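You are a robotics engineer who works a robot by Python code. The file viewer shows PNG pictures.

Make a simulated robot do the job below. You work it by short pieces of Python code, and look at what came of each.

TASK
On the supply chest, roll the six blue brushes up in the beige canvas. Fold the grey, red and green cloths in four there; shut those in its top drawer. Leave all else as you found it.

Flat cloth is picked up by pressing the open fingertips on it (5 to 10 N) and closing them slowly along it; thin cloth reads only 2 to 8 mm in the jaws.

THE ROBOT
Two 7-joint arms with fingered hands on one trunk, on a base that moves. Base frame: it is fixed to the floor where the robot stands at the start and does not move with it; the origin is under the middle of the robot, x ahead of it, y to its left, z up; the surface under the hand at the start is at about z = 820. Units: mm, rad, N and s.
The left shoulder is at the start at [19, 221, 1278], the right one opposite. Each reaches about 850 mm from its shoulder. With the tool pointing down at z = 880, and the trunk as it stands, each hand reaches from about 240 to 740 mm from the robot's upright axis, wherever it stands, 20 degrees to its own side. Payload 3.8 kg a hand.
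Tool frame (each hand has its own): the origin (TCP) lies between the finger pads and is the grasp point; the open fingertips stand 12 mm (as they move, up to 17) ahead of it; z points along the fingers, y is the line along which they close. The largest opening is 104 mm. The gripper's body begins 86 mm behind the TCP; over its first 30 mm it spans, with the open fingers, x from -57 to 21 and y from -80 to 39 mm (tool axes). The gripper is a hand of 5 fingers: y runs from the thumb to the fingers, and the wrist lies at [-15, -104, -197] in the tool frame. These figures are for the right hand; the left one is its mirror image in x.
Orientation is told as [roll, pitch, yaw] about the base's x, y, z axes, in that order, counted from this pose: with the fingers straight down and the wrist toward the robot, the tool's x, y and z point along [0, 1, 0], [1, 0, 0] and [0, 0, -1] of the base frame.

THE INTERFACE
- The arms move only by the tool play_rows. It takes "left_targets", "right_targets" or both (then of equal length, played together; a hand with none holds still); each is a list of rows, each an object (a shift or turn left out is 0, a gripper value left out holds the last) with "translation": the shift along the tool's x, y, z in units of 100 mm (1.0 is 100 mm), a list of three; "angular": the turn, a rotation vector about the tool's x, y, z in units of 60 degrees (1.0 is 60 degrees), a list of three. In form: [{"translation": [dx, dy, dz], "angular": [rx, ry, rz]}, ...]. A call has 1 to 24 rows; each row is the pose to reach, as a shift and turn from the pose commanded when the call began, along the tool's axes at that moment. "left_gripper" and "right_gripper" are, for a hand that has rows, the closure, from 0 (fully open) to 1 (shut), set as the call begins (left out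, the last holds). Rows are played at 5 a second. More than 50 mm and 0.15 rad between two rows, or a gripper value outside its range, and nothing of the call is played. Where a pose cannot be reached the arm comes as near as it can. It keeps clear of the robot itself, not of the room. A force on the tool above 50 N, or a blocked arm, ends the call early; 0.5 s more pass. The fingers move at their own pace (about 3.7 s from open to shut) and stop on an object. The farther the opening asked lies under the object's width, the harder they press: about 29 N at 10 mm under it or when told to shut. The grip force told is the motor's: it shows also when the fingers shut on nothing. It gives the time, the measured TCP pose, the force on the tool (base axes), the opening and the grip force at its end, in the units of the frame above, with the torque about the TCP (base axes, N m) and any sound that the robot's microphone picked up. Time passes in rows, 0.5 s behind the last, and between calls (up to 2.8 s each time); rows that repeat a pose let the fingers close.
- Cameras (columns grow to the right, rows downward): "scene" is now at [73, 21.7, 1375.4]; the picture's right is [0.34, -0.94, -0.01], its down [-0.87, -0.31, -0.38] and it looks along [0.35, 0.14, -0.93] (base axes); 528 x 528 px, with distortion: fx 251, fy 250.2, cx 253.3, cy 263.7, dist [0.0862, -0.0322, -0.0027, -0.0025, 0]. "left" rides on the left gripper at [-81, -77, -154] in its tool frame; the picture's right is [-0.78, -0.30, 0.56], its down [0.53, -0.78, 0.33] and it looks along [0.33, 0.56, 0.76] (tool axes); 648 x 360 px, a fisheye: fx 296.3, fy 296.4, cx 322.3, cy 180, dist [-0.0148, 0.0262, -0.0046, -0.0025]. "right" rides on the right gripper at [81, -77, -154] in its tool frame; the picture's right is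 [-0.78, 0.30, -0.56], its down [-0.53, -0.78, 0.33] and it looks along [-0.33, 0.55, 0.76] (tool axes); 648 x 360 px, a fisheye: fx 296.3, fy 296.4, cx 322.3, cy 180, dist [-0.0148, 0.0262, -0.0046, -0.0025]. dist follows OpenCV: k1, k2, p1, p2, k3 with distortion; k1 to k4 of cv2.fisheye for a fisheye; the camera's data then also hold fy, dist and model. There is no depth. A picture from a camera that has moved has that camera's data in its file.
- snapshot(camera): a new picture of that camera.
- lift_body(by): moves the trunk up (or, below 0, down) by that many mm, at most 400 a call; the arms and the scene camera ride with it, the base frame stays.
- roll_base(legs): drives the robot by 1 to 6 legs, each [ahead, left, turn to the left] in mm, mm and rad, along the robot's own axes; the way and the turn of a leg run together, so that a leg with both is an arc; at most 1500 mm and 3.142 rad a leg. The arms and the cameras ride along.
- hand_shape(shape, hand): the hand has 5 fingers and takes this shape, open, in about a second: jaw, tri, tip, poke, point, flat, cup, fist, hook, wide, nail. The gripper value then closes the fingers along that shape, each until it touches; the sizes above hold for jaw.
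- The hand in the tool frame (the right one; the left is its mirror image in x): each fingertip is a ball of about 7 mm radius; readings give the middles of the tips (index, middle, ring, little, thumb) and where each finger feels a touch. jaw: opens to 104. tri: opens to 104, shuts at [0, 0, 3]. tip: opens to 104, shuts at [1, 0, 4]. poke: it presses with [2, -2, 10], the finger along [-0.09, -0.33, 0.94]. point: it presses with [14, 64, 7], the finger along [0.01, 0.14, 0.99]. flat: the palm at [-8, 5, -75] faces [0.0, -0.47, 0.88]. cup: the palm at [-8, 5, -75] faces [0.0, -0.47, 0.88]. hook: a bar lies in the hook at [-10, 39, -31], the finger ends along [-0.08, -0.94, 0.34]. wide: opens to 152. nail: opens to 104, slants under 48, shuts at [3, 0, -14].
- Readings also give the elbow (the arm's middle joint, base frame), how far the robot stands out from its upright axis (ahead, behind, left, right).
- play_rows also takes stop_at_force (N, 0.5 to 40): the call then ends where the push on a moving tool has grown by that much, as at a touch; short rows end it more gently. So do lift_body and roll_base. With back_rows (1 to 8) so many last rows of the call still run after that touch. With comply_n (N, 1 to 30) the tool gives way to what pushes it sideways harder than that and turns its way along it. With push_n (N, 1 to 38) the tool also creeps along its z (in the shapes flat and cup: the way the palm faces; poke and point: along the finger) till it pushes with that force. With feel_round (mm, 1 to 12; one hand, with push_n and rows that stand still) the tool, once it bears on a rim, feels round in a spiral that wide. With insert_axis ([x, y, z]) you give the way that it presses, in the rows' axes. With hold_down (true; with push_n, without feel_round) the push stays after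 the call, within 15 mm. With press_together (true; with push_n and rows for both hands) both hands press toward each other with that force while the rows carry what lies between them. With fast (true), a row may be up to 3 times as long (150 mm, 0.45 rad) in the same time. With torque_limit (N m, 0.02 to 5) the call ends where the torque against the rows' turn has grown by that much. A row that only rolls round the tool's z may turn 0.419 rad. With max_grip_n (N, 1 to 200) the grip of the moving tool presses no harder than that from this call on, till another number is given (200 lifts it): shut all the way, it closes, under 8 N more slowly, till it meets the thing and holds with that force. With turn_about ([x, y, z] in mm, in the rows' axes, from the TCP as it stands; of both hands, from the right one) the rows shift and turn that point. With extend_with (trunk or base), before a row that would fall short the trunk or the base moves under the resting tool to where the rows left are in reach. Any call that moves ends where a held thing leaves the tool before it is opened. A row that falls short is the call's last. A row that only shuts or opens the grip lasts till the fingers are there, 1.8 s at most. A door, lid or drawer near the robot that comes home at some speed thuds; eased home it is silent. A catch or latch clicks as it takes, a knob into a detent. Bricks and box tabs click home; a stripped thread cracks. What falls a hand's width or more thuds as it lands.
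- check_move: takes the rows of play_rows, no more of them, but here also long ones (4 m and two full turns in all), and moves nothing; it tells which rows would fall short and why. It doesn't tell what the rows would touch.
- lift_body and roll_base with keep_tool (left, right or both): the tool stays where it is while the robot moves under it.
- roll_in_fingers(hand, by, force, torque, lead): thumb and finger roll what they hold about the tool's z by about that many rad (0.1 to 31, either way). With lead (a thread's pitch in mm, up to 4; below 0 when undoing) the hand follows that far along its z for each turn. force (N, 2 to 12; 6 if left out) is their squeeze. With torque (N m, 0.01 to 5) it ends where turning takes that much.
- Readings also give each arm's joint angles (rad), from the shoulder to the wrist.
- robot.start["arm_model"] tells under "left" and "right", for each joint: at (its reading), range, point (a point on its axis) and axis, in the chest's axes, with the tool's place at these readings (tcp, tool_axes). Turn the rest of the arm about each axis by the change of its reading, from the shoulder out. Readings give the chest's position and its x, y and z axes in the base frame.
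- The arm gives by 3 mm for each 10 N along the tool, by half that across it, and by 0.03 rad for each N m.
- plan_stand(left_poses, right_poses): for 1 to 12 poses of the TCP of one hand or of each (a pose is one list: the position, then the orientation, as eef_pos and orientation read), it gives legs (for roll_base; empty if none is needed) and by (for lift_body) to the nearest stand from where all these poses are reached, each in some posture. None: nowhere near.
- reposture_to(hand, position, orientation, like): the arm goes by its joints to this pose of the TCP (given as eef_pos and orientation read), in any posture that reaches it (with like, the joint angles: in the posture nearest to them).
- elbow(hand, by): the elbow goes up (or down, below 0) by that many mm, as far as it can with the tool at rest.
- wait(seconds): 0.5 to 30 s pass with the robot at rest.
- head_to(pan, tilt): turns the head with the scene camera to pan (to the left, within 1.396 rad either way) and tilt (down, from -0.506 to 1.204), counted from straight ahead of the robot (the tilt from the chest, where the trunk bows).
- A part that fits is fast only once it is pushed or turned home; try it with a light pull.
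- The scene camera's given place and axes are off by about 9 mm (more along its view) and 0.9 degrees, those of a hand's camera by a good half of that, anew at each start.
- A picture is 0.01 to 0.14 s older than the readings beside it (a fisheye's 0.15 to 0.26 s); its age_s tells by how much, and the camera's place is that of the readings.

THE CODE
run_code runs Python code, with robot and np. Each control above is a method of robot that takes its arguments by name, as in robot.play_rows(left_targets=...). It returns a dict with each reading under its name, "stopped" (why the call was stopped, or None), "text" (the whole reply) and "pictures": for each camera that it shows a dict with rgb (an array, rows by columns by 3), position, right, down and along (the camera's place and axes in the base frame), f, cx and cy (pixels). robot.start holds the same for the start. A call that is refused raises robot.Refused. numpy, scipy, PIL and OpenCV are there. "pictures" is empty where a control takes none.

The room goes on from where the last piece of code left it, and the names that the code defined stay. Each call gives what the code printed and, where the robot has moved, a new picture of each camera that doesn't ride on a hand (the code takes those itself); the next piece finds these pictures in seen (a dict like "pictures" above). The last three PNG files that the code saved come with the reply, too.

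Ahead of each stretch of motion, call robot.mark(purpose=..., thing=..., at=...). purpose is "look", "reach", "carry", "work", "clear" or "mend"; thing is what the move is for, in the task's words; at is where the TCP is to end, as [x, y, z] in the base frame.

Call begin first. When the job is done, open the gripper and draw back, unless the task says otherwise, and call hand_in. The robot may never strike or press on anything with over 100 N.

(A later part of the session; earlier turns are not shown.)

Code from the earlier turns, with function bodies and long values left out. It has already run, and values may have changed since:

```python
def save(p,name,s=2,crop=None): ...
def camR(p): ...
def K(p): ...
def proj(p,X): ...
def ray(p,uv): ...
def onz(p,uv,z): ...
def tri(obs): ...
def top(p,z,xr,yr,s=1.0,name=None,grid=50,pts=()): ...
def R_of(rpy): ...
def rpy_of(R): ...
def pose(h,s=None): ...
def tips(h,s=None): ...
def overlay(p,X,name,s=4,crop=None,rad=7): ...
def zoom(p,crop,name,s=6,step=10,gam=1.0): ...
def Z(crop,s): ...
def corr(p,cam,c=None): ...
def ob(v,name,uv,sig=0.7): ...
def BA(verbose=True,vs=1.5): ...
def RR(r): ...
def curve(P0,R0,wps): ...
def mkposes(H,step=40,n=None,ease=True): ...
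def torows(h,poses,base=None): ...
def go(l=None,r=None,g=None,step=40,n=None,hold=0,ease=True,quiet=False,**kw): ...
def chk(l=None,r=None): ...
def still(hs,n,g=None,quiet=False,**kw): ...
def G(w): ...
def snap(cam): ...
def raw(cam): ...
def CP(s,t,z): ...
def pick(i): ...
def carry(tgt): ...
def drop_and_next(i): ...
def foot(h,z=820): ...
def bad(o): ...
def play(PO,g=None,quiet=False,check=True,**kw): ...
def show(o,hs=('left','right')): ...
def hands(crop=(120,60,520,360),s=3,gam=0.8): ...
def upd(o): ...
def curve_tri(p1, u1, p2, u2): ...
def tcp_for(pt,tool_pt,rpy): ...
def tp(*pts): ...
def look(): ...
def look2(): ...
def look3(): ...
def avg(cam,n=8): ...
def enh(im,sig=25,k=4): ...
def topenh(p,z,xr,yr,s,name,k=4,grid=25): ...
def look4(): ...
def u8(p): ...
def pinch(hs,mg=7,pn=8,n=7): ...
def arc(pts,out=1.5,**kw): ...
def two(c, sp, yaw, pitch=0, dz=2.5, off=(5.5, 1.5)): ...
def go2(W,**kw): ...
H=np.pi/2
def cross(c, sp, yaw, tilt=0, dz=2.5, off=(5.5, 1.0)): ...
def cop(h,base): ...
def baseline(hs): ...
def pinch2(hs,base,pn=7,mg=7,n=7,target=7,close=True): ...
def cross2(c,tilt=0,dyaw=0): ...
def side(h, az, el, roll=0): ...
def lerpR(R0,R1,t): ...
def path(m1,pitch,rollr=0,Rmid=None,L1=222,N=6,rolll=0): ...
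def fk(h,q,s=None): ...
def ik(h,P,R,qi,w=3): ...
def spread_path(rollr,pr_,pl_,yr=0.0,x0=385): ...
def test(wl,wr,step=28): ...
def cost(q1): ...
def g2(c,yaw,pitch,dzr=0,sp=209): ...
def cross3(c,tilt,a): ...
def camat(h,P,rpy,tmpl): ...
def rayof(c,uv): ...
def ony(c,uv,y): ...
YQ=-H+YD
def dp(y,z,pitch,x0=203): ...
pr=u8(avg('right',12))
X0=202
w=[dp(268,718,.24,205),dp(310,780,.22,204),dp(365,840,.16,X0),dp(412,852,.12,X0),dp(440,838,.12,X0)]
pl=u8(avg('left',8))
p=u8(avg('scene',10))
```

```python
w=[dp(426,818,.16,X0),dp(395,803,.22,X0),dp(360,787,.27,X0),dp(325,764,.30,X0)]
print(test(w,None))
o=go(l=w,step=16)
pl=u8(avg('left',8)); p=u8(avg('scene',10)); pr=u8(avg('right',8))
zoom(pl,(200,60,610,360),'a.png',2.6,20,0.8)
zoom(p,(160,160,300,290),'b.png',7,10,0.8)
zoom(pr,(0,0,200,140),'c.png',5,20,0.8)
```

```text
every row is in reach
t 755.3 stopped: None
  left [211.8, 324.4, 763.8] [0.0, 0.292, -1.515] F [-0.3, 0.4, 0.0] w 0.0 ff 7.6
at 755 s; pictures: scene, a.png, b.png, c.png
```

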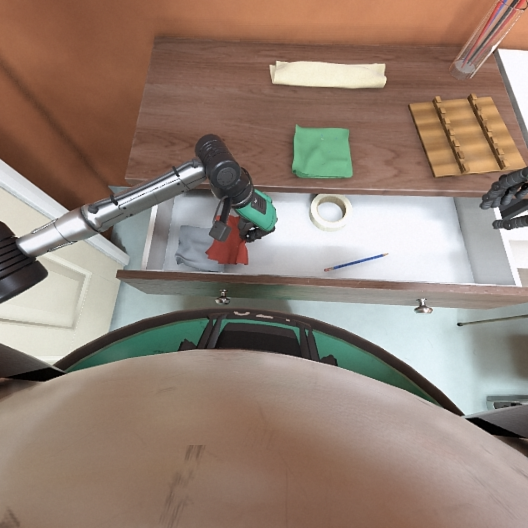

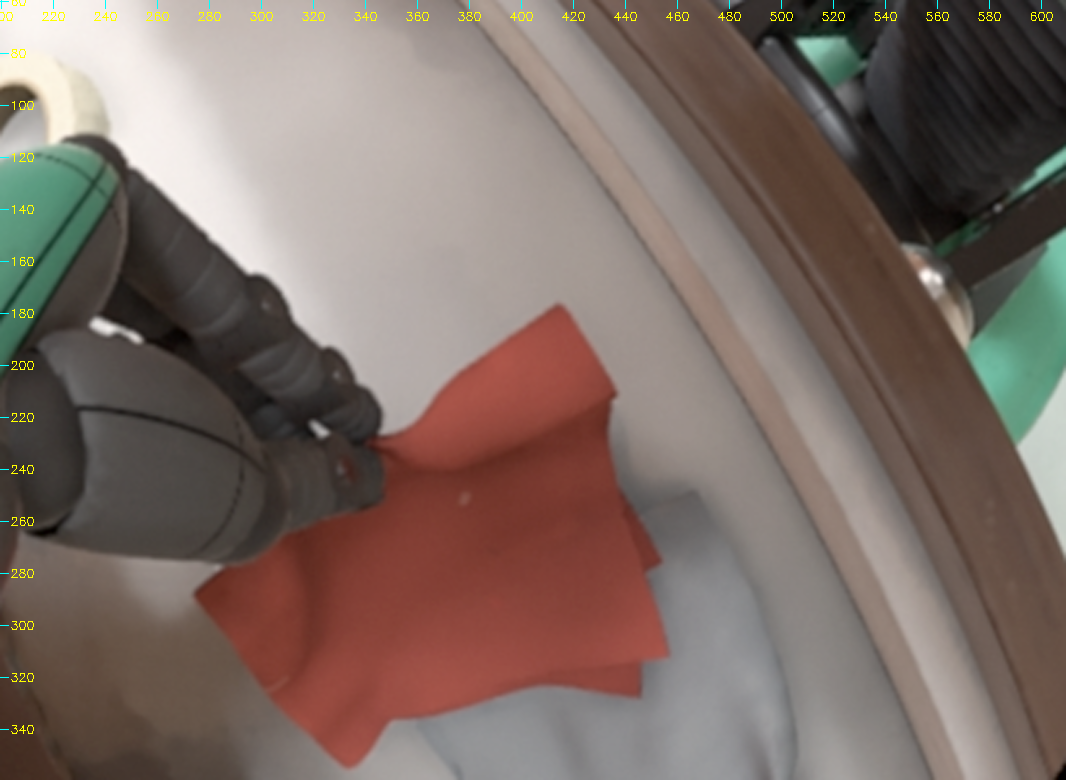

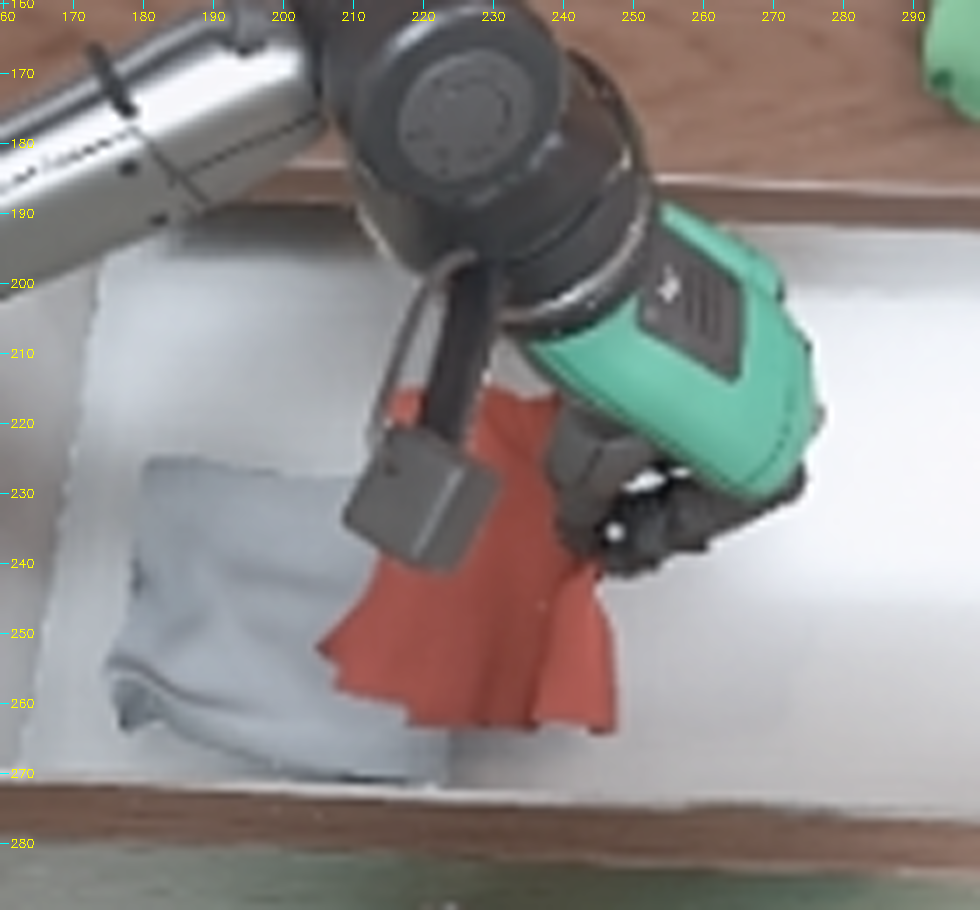

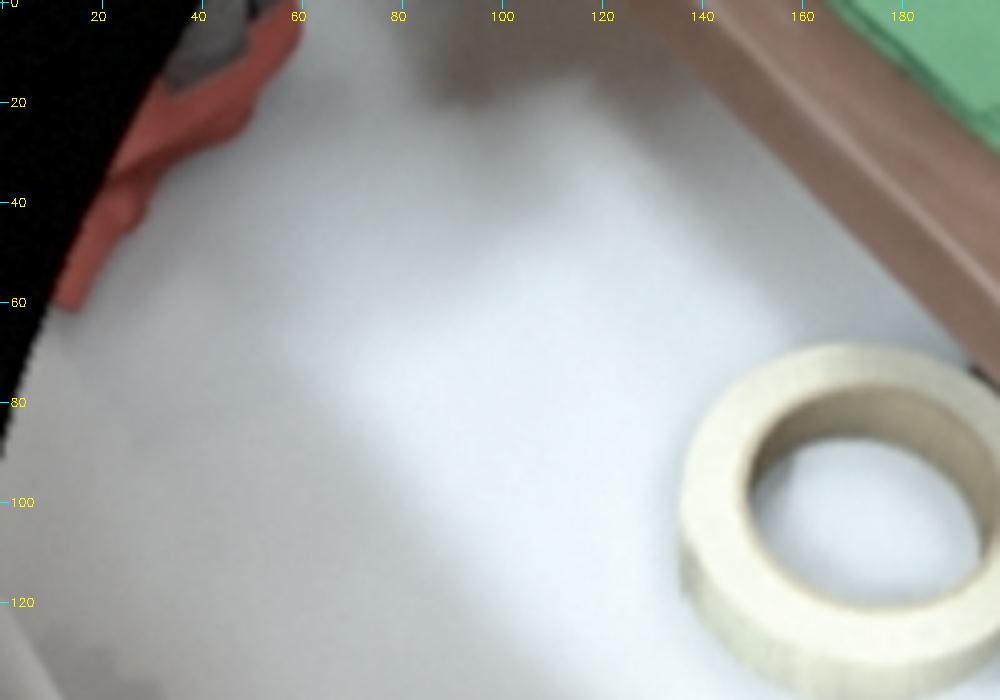

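```python
w=[dp(290,732,.30,X0),dp(264,702,.26,X0),dp(251,686,.22,X0)]
o=go(l=w,step=15)
pl=u8(avg('left',8)); p=u8(avg('scene',12)); pr=u8(avg('right',8))
top(p,668,(110,330),(200,440),3.6,'a.png',50)
zoom(pl,(200,100,610,360),'b.png',2.6,20,0.8)
zoom(pr,(0,0,200,140),'c.png',5,20,0.8)
```

```text
t 757.7 stopped: None
  left [215.4, 251.8, 686.7] [-0.005, 0.227, -1.517] F [-0.1, 1.0, 0.0] w 0.0 ff 7.0
at 758 s; pictures: scene, a.png, b.png, c.png
```

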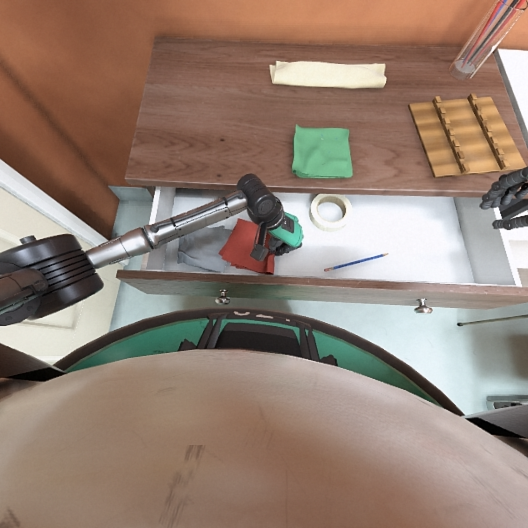

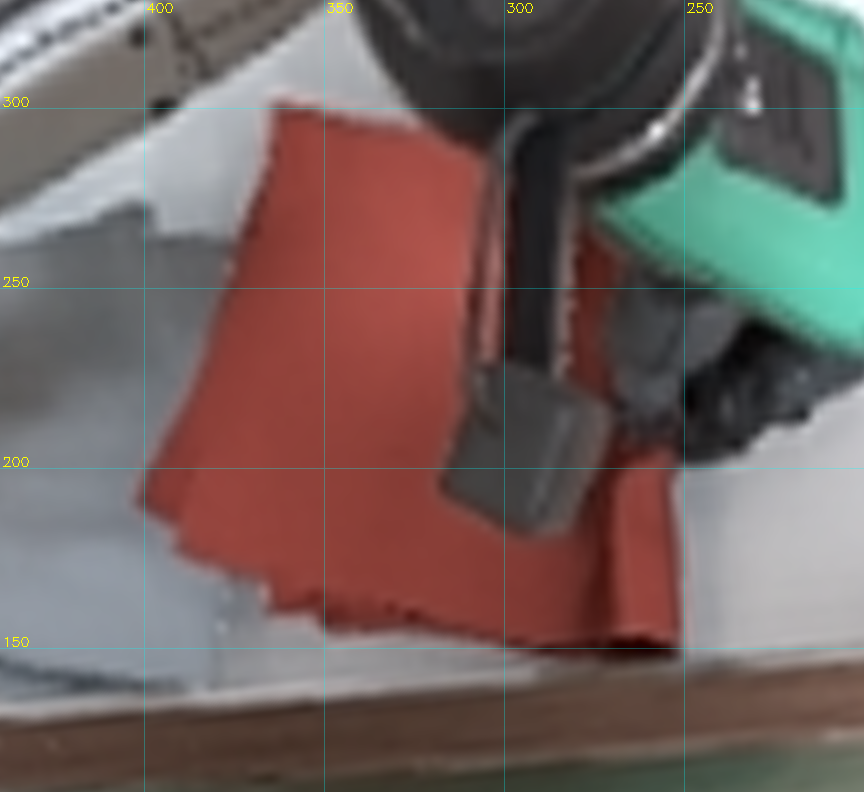

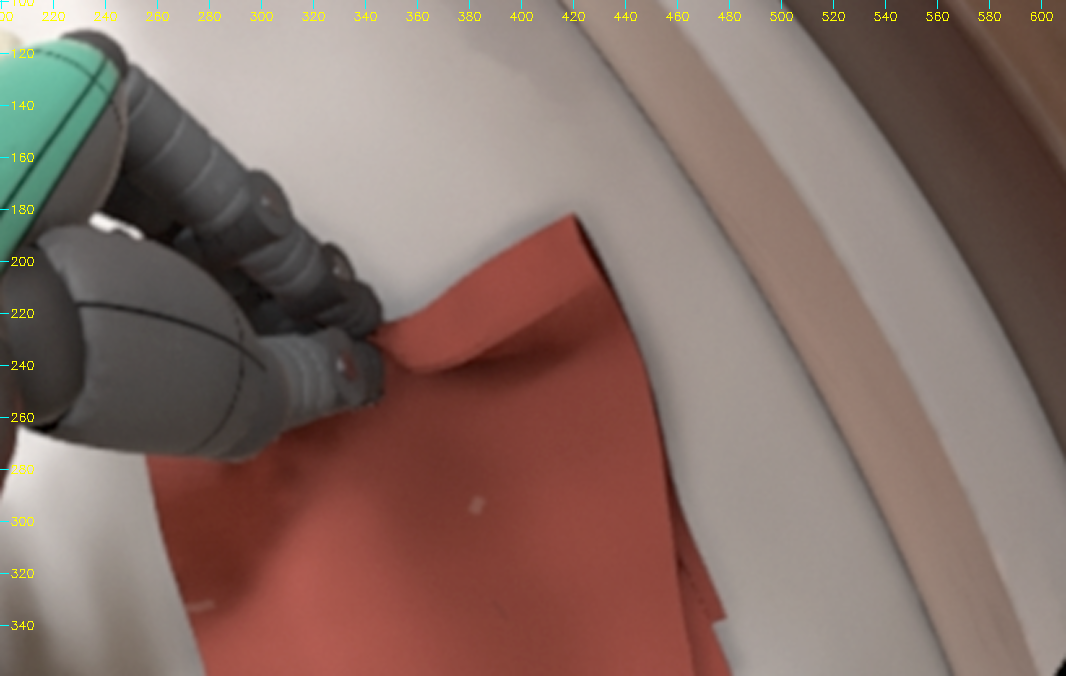

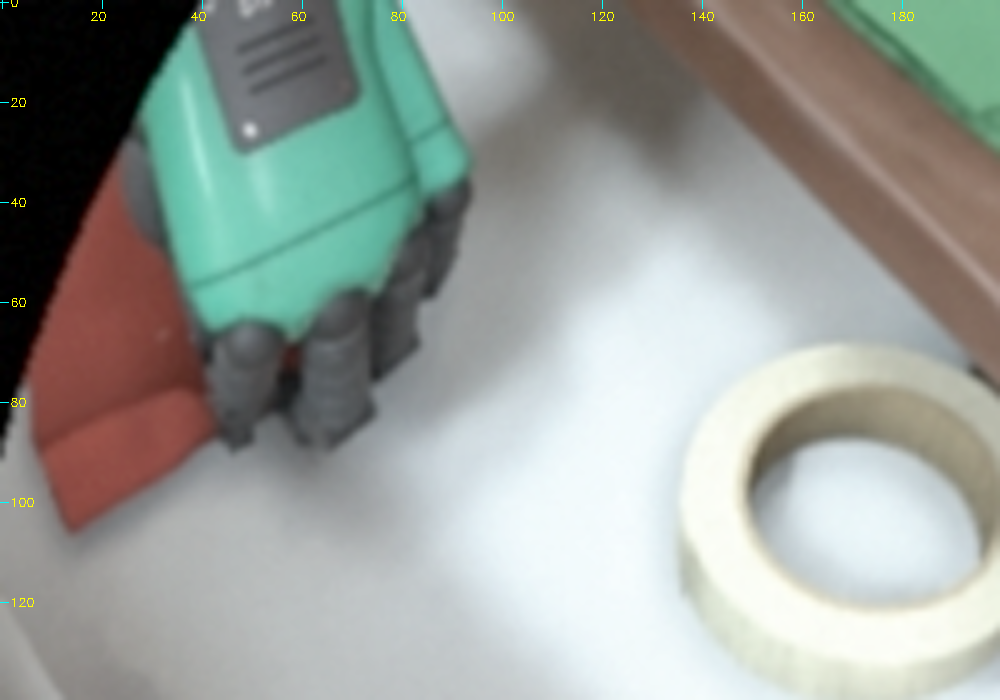

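```python
robot.mark(purpose='clear',thing='red cloth',at=[216,250,725])
o=go(l=[dp(246,689,0.22,X0)],g=G(28),n=3,hold=3)
o=go(l=[dp(243,698,0.18,X0),dp(250,728,0.04,X0)],step=16)
pl=u8(avg('left',10)); p=u8(avg('scene',14)); pr=u8(avg('right',8))
top(p,672,(110,330),(200,440),3.6,'a.png',50)
top(pl,672,(110,330),(200,440),3.6,'b.png',50)
zoom(pl,(200,100,610,360),'c.png',2.6,20,0.8)
```

```text
t 759.0 stopped: None
  left [216.3, 246.0, 688.7] [0.003, 0.218, -1.506] F [-0.3, 0.7, -0.2] w 26.9 ff 0.1
  * left_mean force [-0.19, 0.62, -0.33]
t 760.5 stopped: None
  left [216.2, 249.9, 727.8] [0.0, 0.042, -1.515] F [0.0, 0.4, -0.5] w 26.9 ff 0.0
at 760 s; pictures: scene, a.png, b.png, c.png
```

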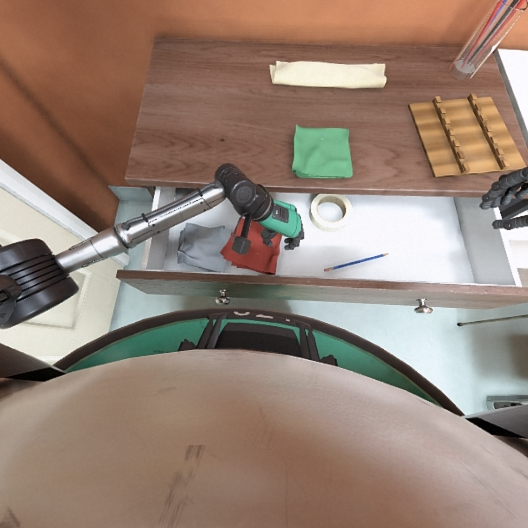

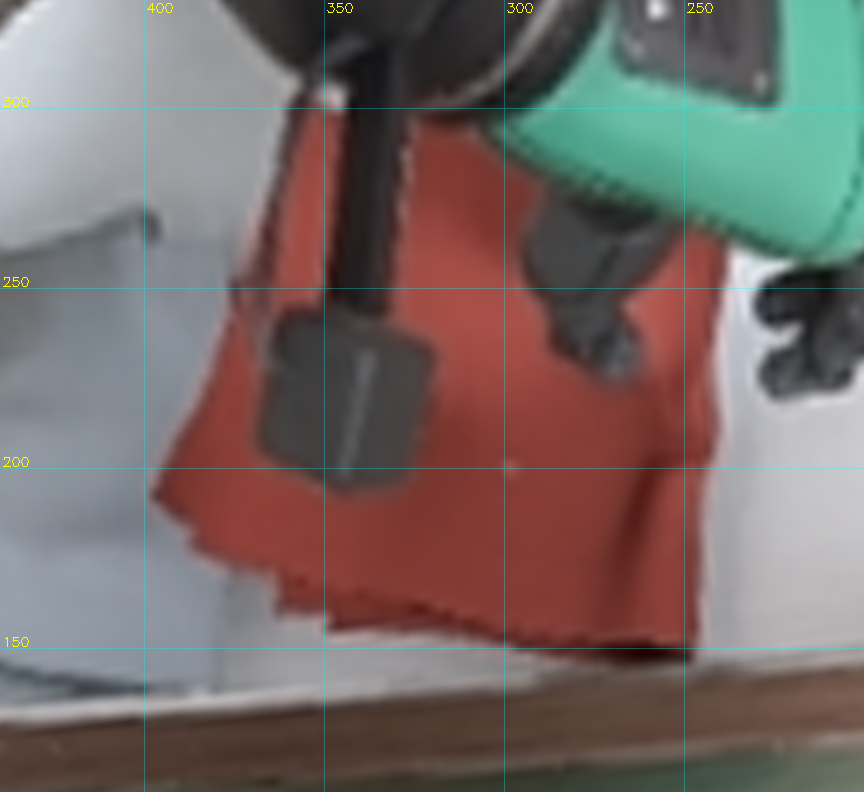

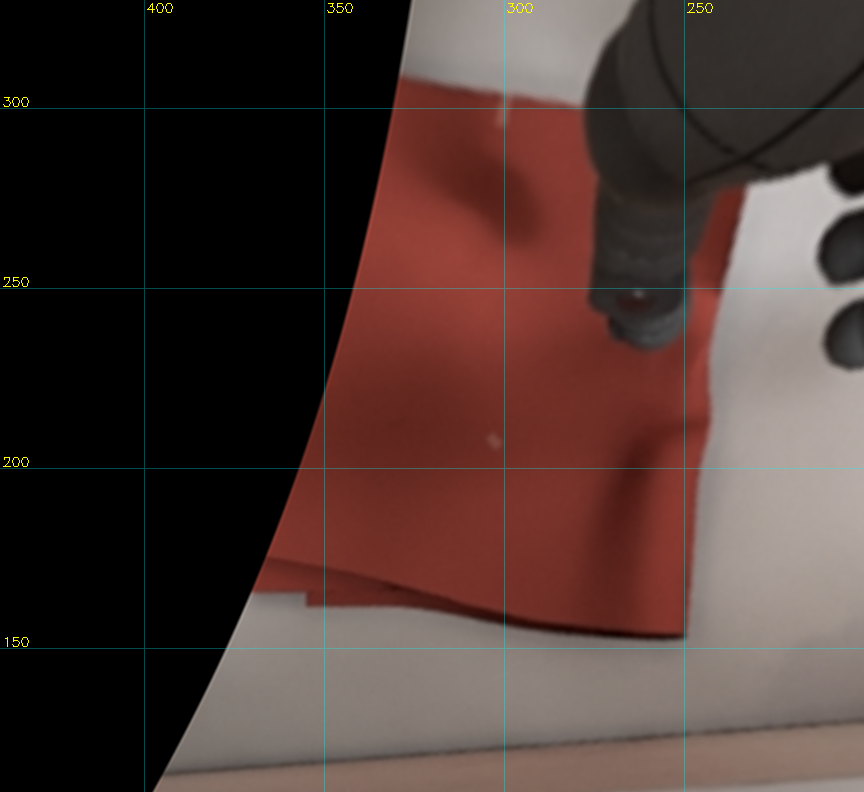

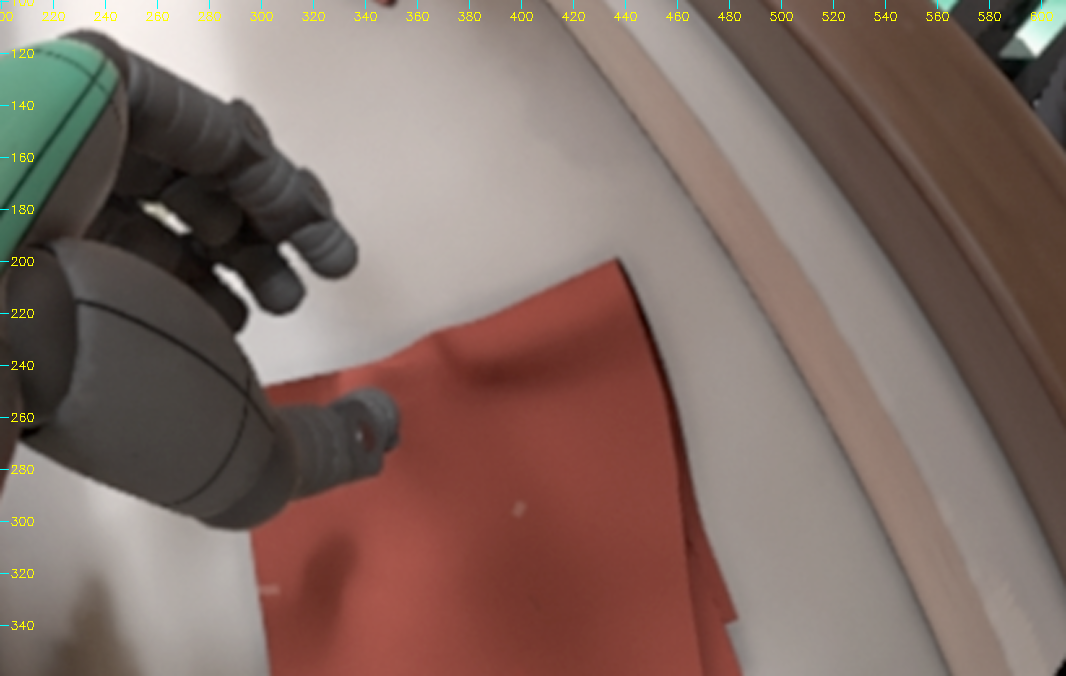

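```python
robot.mark(purpose='mend',thing='red cloth',at=[192,232,686])
YF=-H-0.06
base=baseline(['left'])
o=go(l=[((196,255,706),[0,0,YF]),((193,256,689),[0,0,YF])],g=G(32),step=14)
o=still(['left'],4,push_n=5)
print(cop('left',base))
pl=u8(avg('left',6)); zoom(pl,(200,100,610,360),'a.png',2.6,20,0.8)
```

```text
t 761.9 stopped: None
  left [192.8, 255.9, 688.7] [0.003, -0.002, -1.63] F [0.1, 0.4, -0.2] w 30.0 ff 0.1
t 762.9 stopped: None
  left [193.3, 255.4, 682.3] [0.005, -0.002, -1.632] F [-0.3, 0.9, 4.0] w 30.4 ff 0.0
  * left_mean force [0.12, 0.5, 0.28]
(-30.14956703419486, 3.3401749220898993, np.float64(4.5))
at 763 s; pictures: scene, a.png
```

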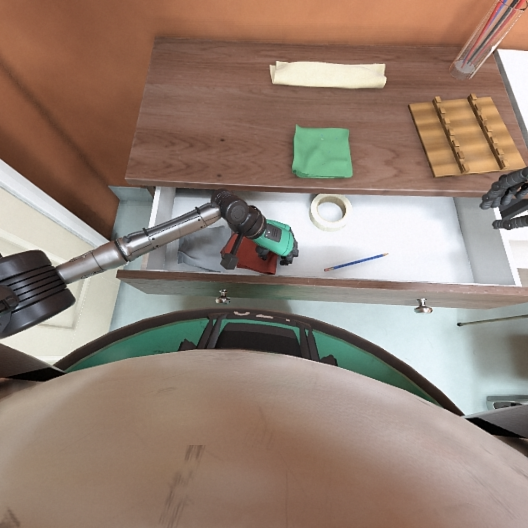

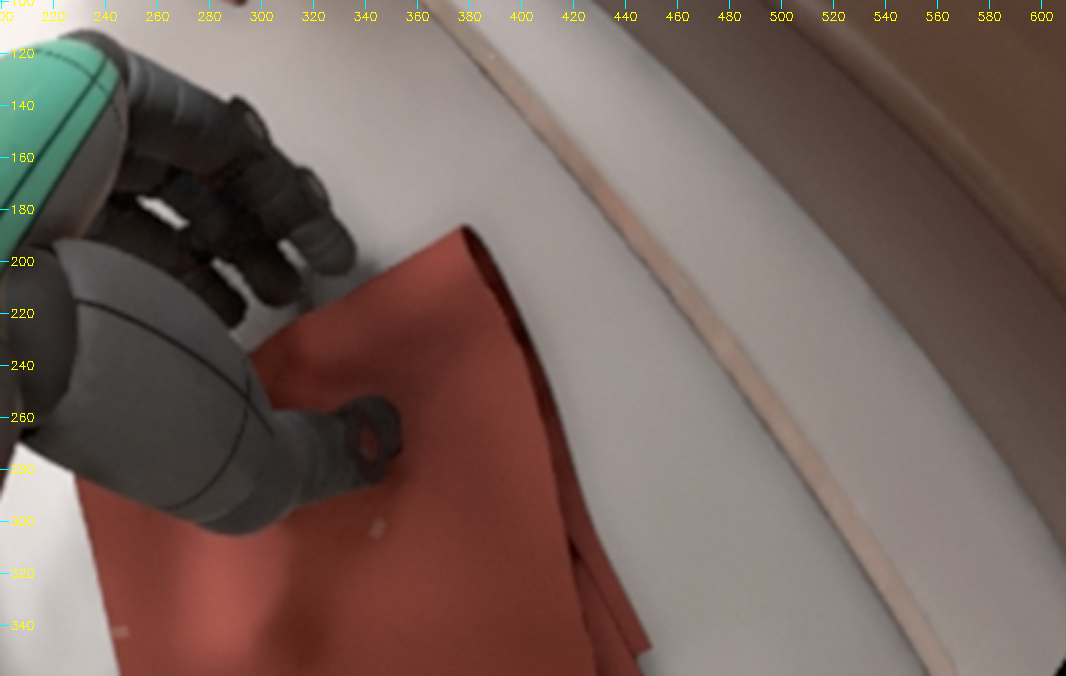

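```python
o=still(['left'],6,g=1,push_n=5,max_grip_n=7)
pl=u8(avg('left',6)); p=u8(avg('scene',12)); zoom(pl,(200,100,610,360),'a.png',2.6,20,0.8)
top(p,672,(110,330),(200,440),3.6,'b.png',50)
```

```text
t 765.8 stopped: None
  left [194.0, 254.7, 682.1] [0.007, -0.002, -1.632] F [-0.3, 0.6, 5.2] w 0.0 ff 6.9
  * left_mean force [-0.15, 0.38, 4.69]
at 766 s; pictures: scene, a.png, b.png
```

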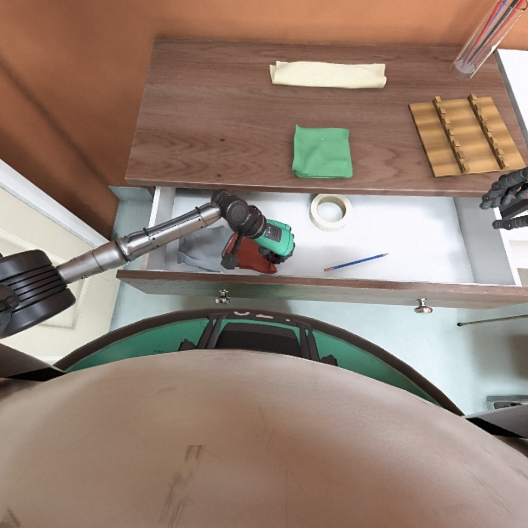

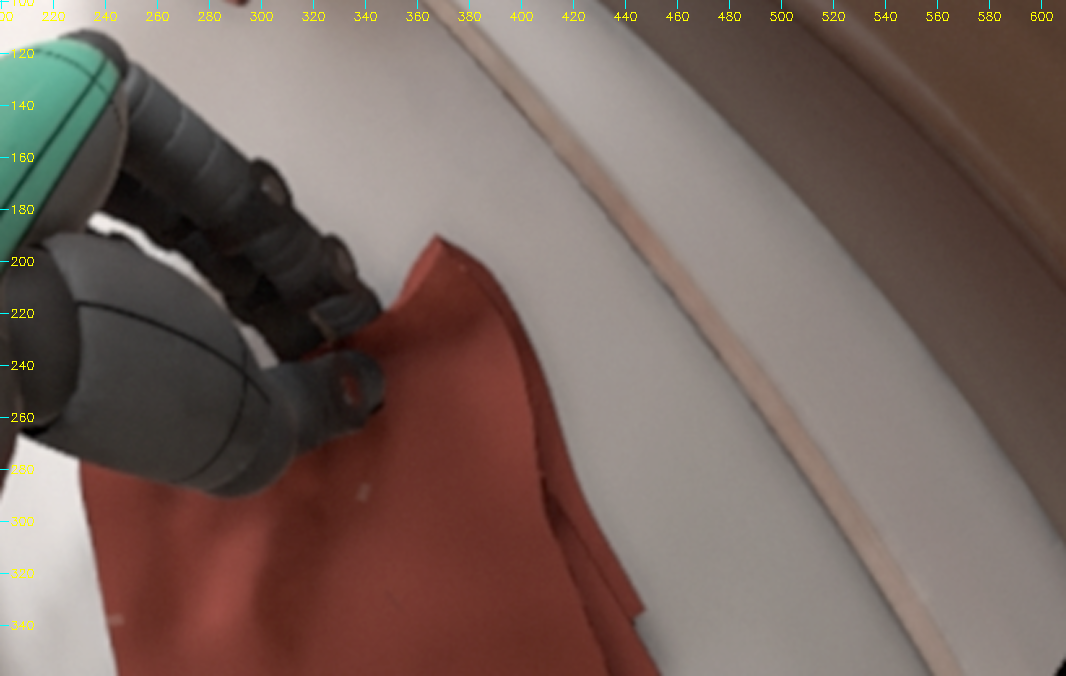

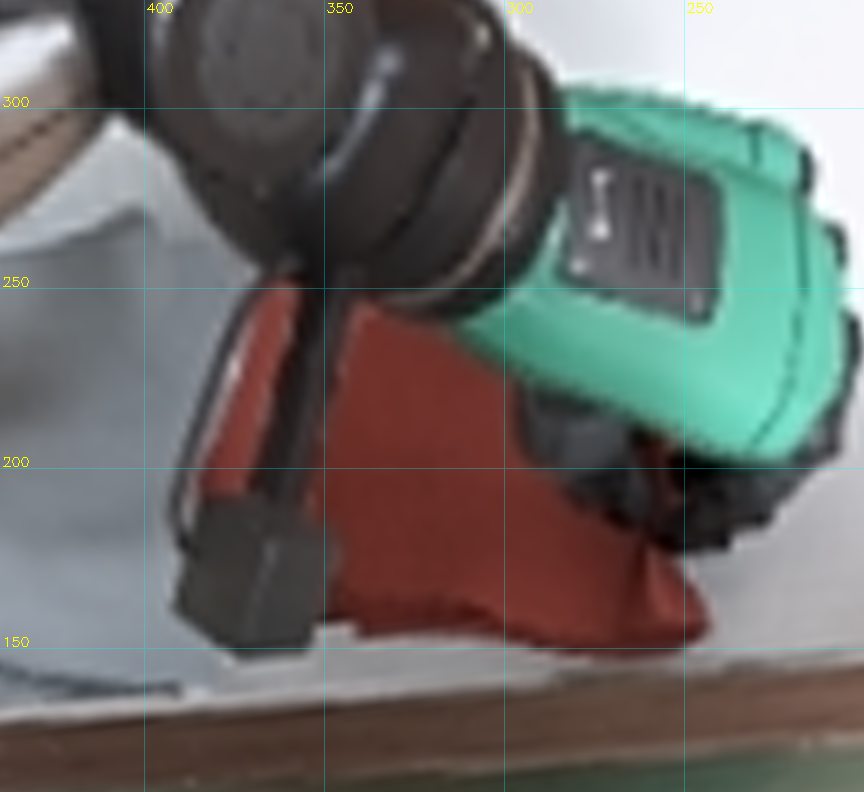

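```python
o=go(l=[((193,251,698),[0,0.06,YF+0.03]),((192,238,704),[0,0.16,YF+0.10])],step=8)
pl=u8(avg('left',6)); p=u8(avg('scene',12)); zoom(pl,(200,100,610,360),'a.png',2.6,20,0.8)
top(p,672,(110,330),(200,440),3.6,'b.png',50)
```

```text
t 767.9 stopped: None
  left [191.7, 239.3, 701.1] [-0.007, 0.155, -1.534] F [-0.3, 0.6, -0.4] w 0.0 ff 7.3
at 768 s; pictures: scene, a.png, b.png
```

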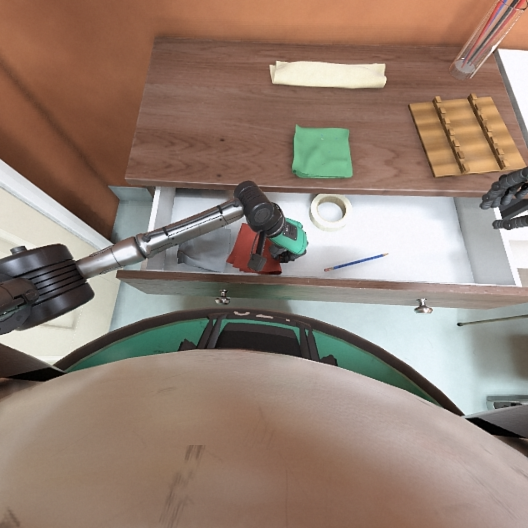

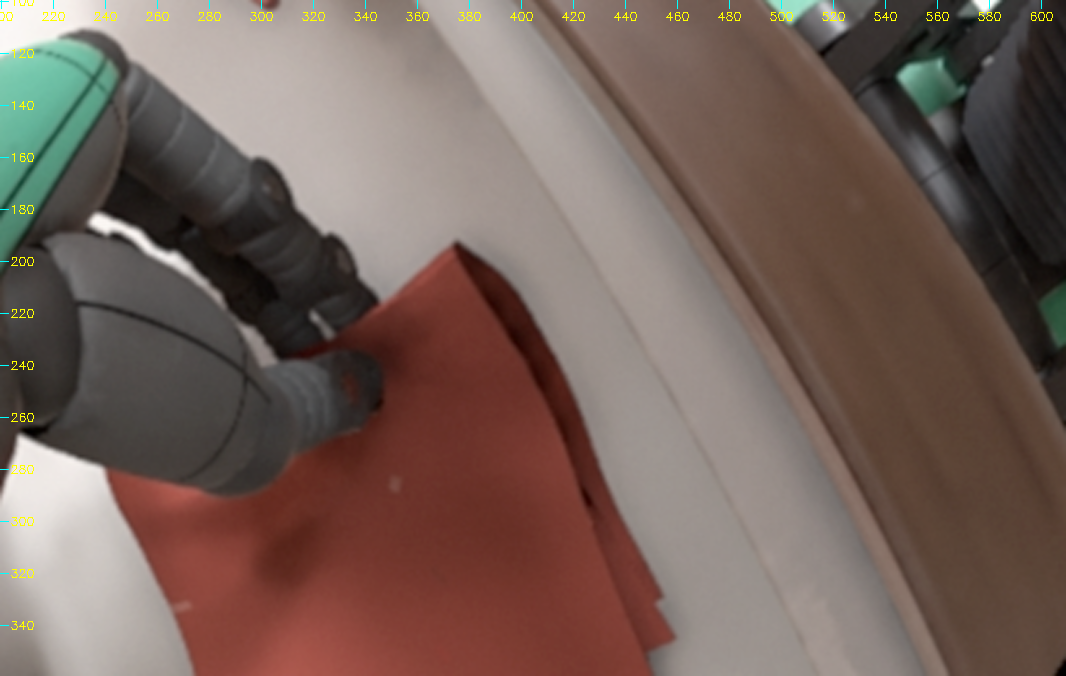

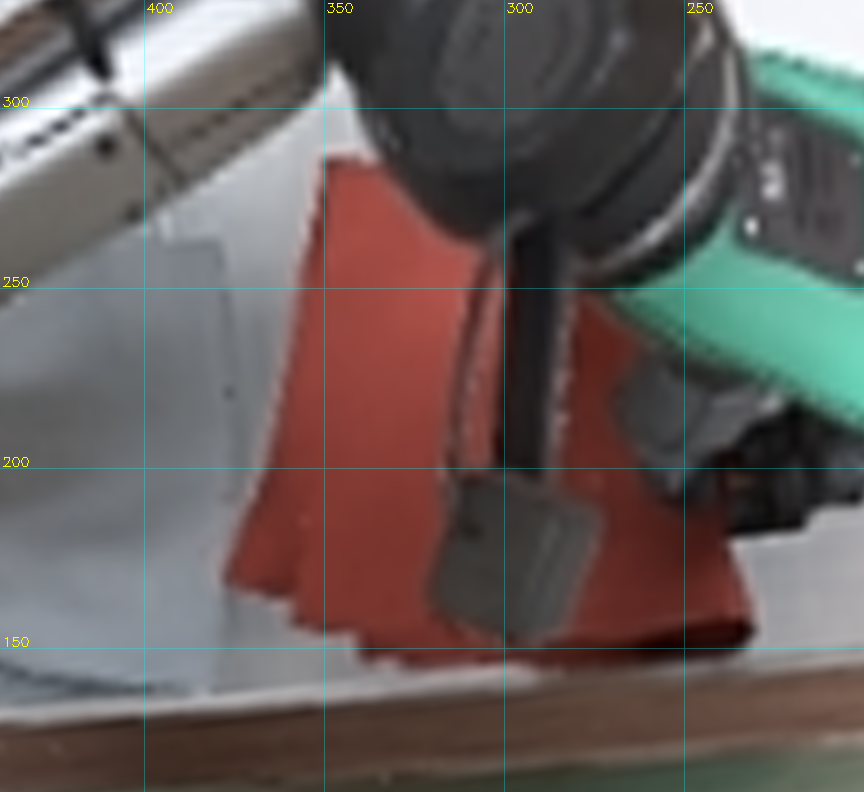

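```python
o=go(l=[((196,233,686),[0,0.2,YF+0.10])],step=8)
robot.mark(purpose='clear',thing='red cloth',at=[215,228,800])
o=go(l=[((196,229,688),[0,0.2,YF+0.10])],g=G(26),n=3,hold=3)
o=go(l=[((197,224,697),[0,0.2,YF+0.10]),((203,222,745),[0,0.2,YQ]),((215,225,800),[0,0.15,YQ])],step=26)
pl=u8(avg('left',10)); p=u8(avg('scene',14))
top(p,672,(110,330),(190,540),2.9,'a.png',50)
top(pl,672,(110,330),(190,440),3.6,'b.png',50)
zoom(pl,(240,100,610,360),'c.png',2.8,20,0.8)
```

```text
t 769.1 stopped: None
  left [195.7, 232.7, 686.3] [0.002, 0.202, -1.531] F [-0.3, 0.6, -0.2] w 0.0 ff 6.8
t 770.4 stopped: None
  left [196.1, 229.3, 688.2] [0.003, 0.202, -1.531] F [-0.2, 0.3, -0.3] w 25.8 ff 0.0
  * left_mean force [-0.28, 0.32, -0.37]
t 772.1 stopped: None
  left [215.3, 224.9, 800.0] [-0.007, 0.148, -1.511] F [0.1, 0.2, -0.4] w 25.8 ff 0.1
at 772 s; pictures: scene, a.png, b.png, c.png
```

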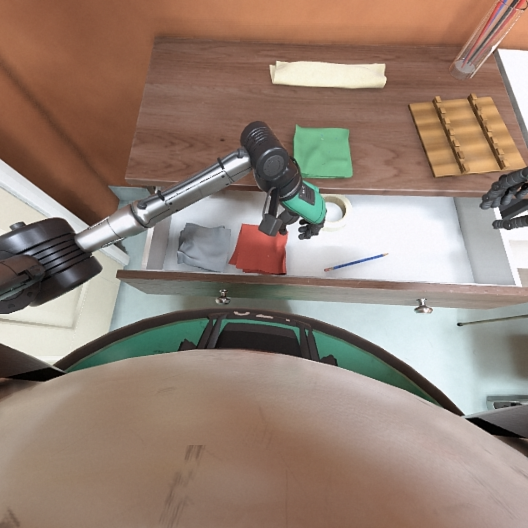

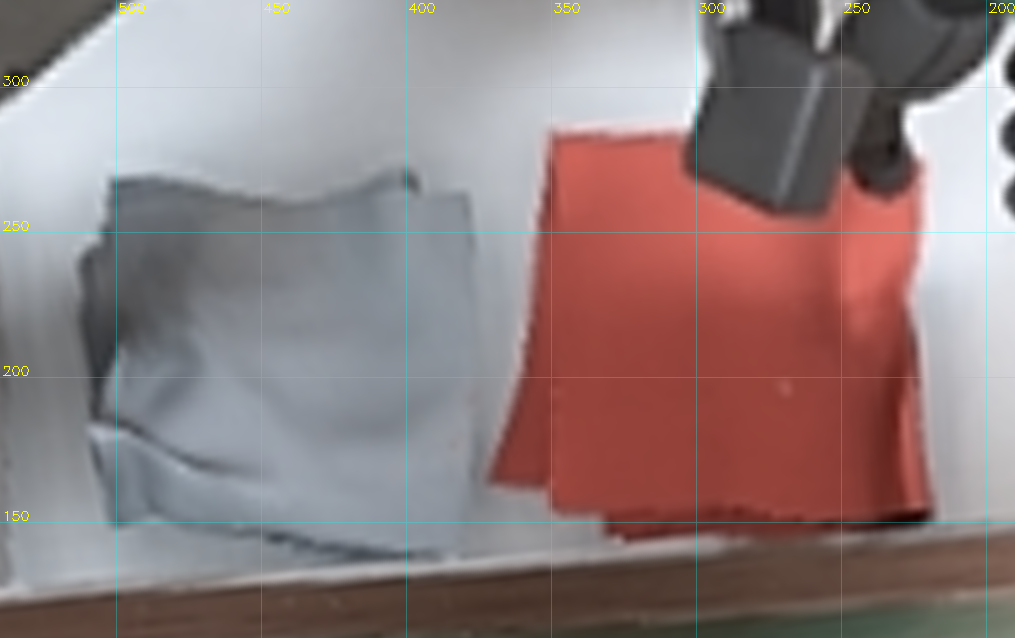

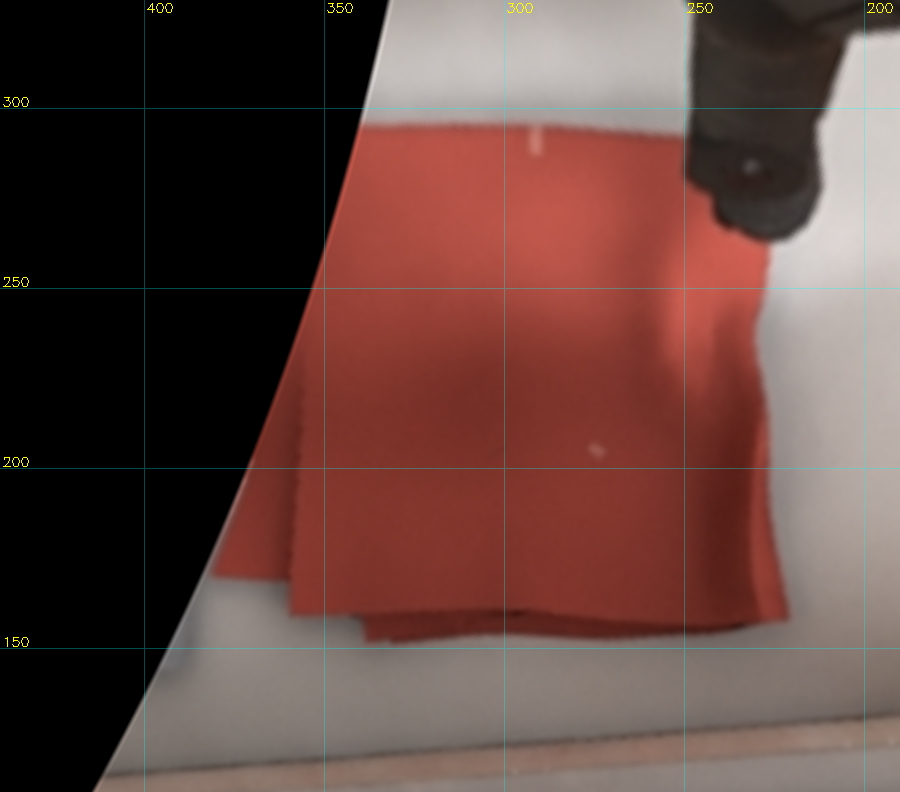

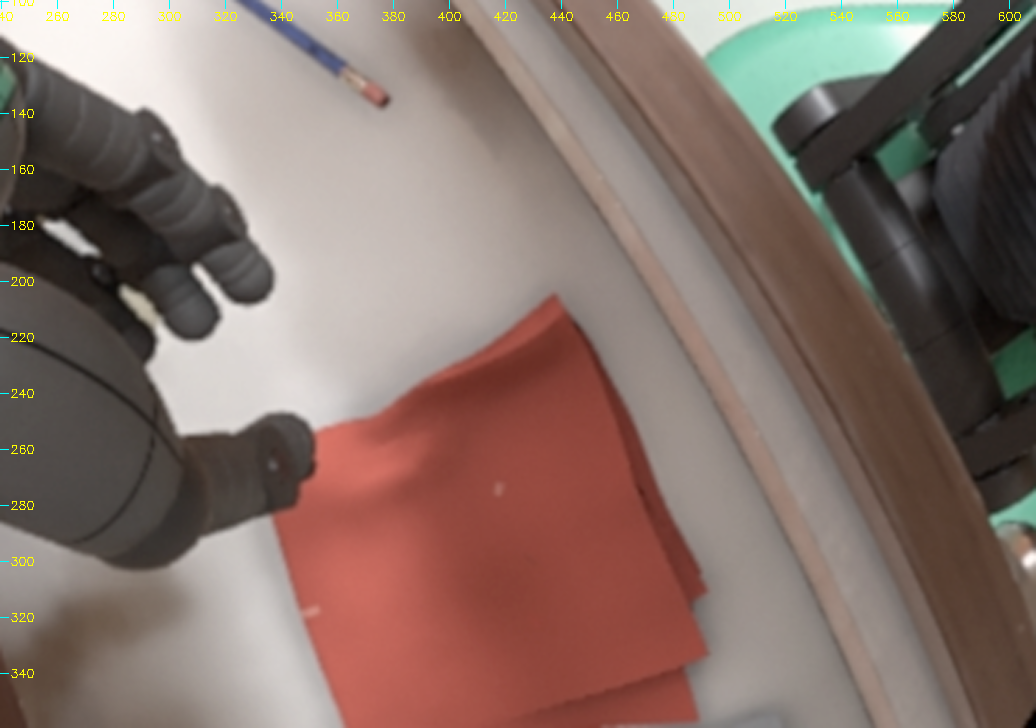

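```python
pr=u8(avg('right',14))
zoom(pr,(150,0,290,50),'a.png',7,10,0.8)
print('pencil end',onz(pl,[(378,135)],673), onz(p,[(325,270)],668), onz(p,[(388,253.5)],668))
top(p,826,(300,520),(80,280),4,'b.png',50)
top(pr,824,(300,520),(80,280),4,'c.png',50)
```

```text
pencil end [[180.158 122.239 673.   ]] [[174.198 117.421 668.   ]] [[238.307 -44.912 668.   ]]
at 772 s; pictures: a.png, b.png, c.png
```

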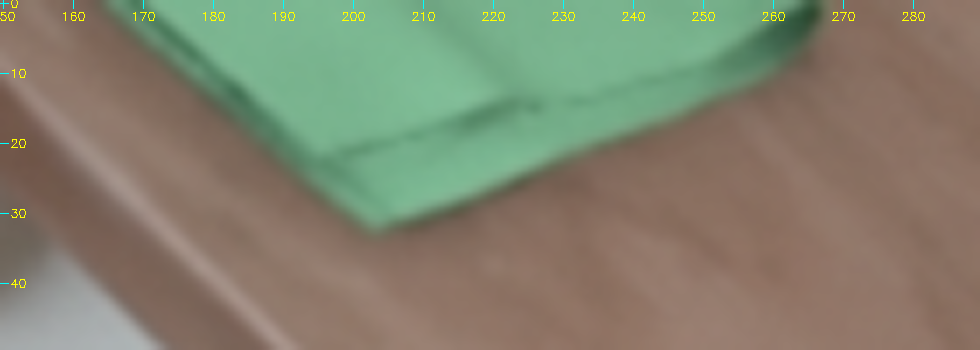

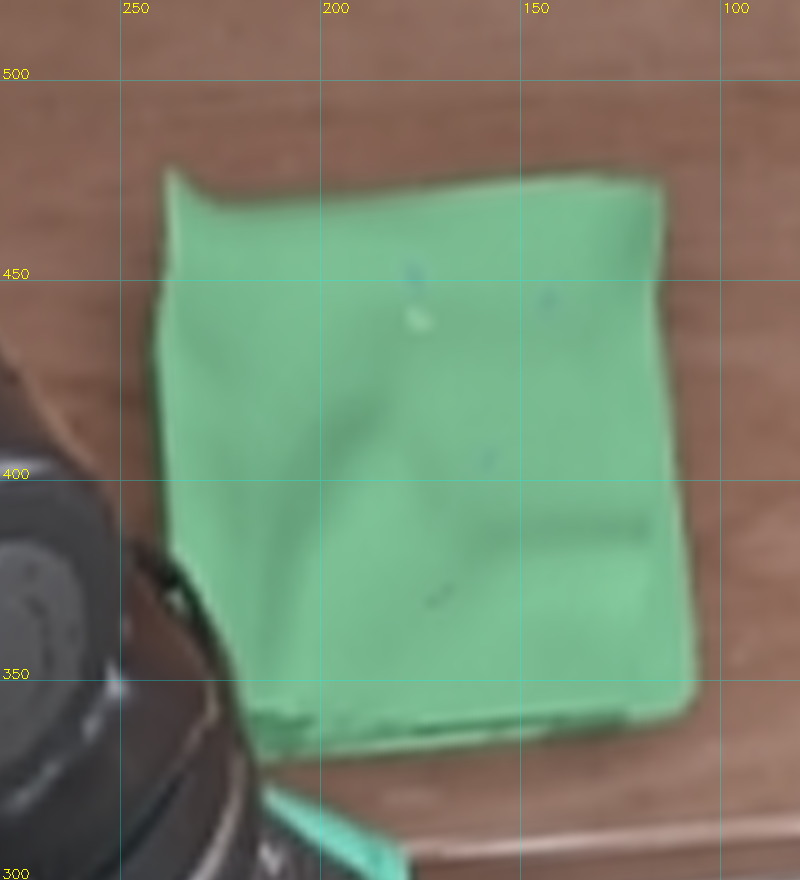

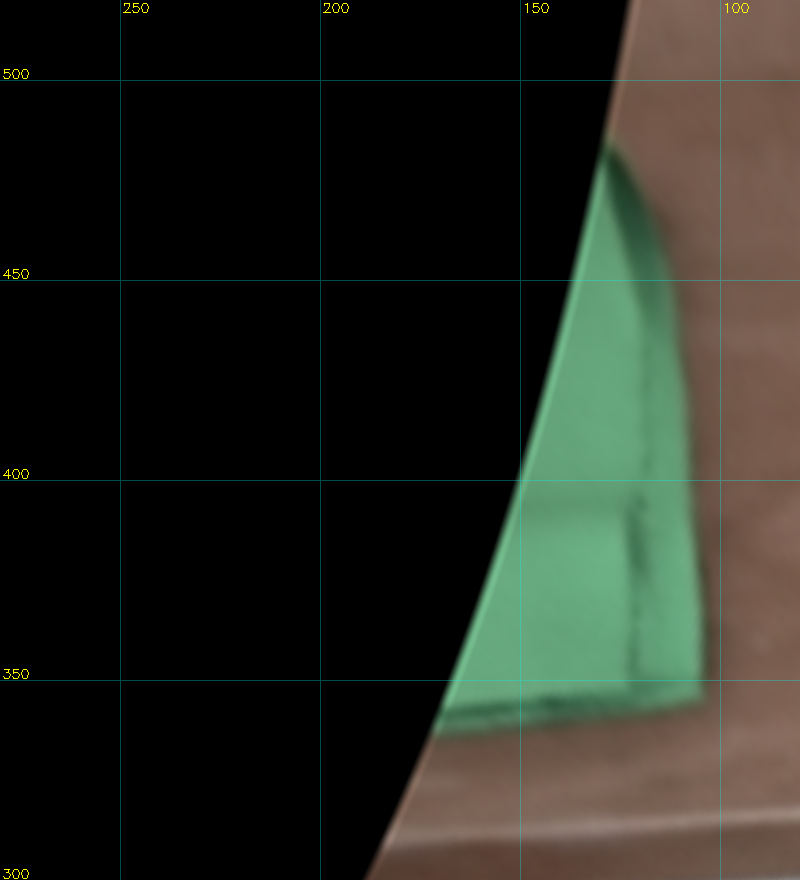

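```python
YG=-H+0.01
robot.mark(purpose='reach',thing='green cloth',at=[410,236,839])
w=[((228,228,860),[0,0.08,YQ]),((300,232,890),[0,0,YG]),((410,236,870),[0,0,YG])]
print(test(w,None))
o=go(l=w,g=G(28),step=40)
p=u8(avg('scene',8)); pl=u8(avg('left',8))
top(p,830,(300,520),(80,300),3.2,'a.png',50,pts=tips('left')[:,:2])
top(pl,830,(300,520),(80,300),3.2,'b.png',50,pts=tips('left')[:,:2])
zoom(pl,(150,60,560,360),'c.png',2.6,20,0.8)
print(tips('left'))
```

```text
every row is in reach
t 774.1 stopped: None
  left [409.7, 235.9, 870.5] [0.002, 0.0, -1.564] F [0.0, 0.0, -0.5] w 27.6 ff 0.0
[[404.55  214.965 866.689]
 [420.853 214.875 865.822]
 [437.745 214.99  869.356]
 [452.93  213.393 882.386]
 [409.155 258.097 867.499]]
at 774 s; pictures: scene, a.png, b.png, c.png
```

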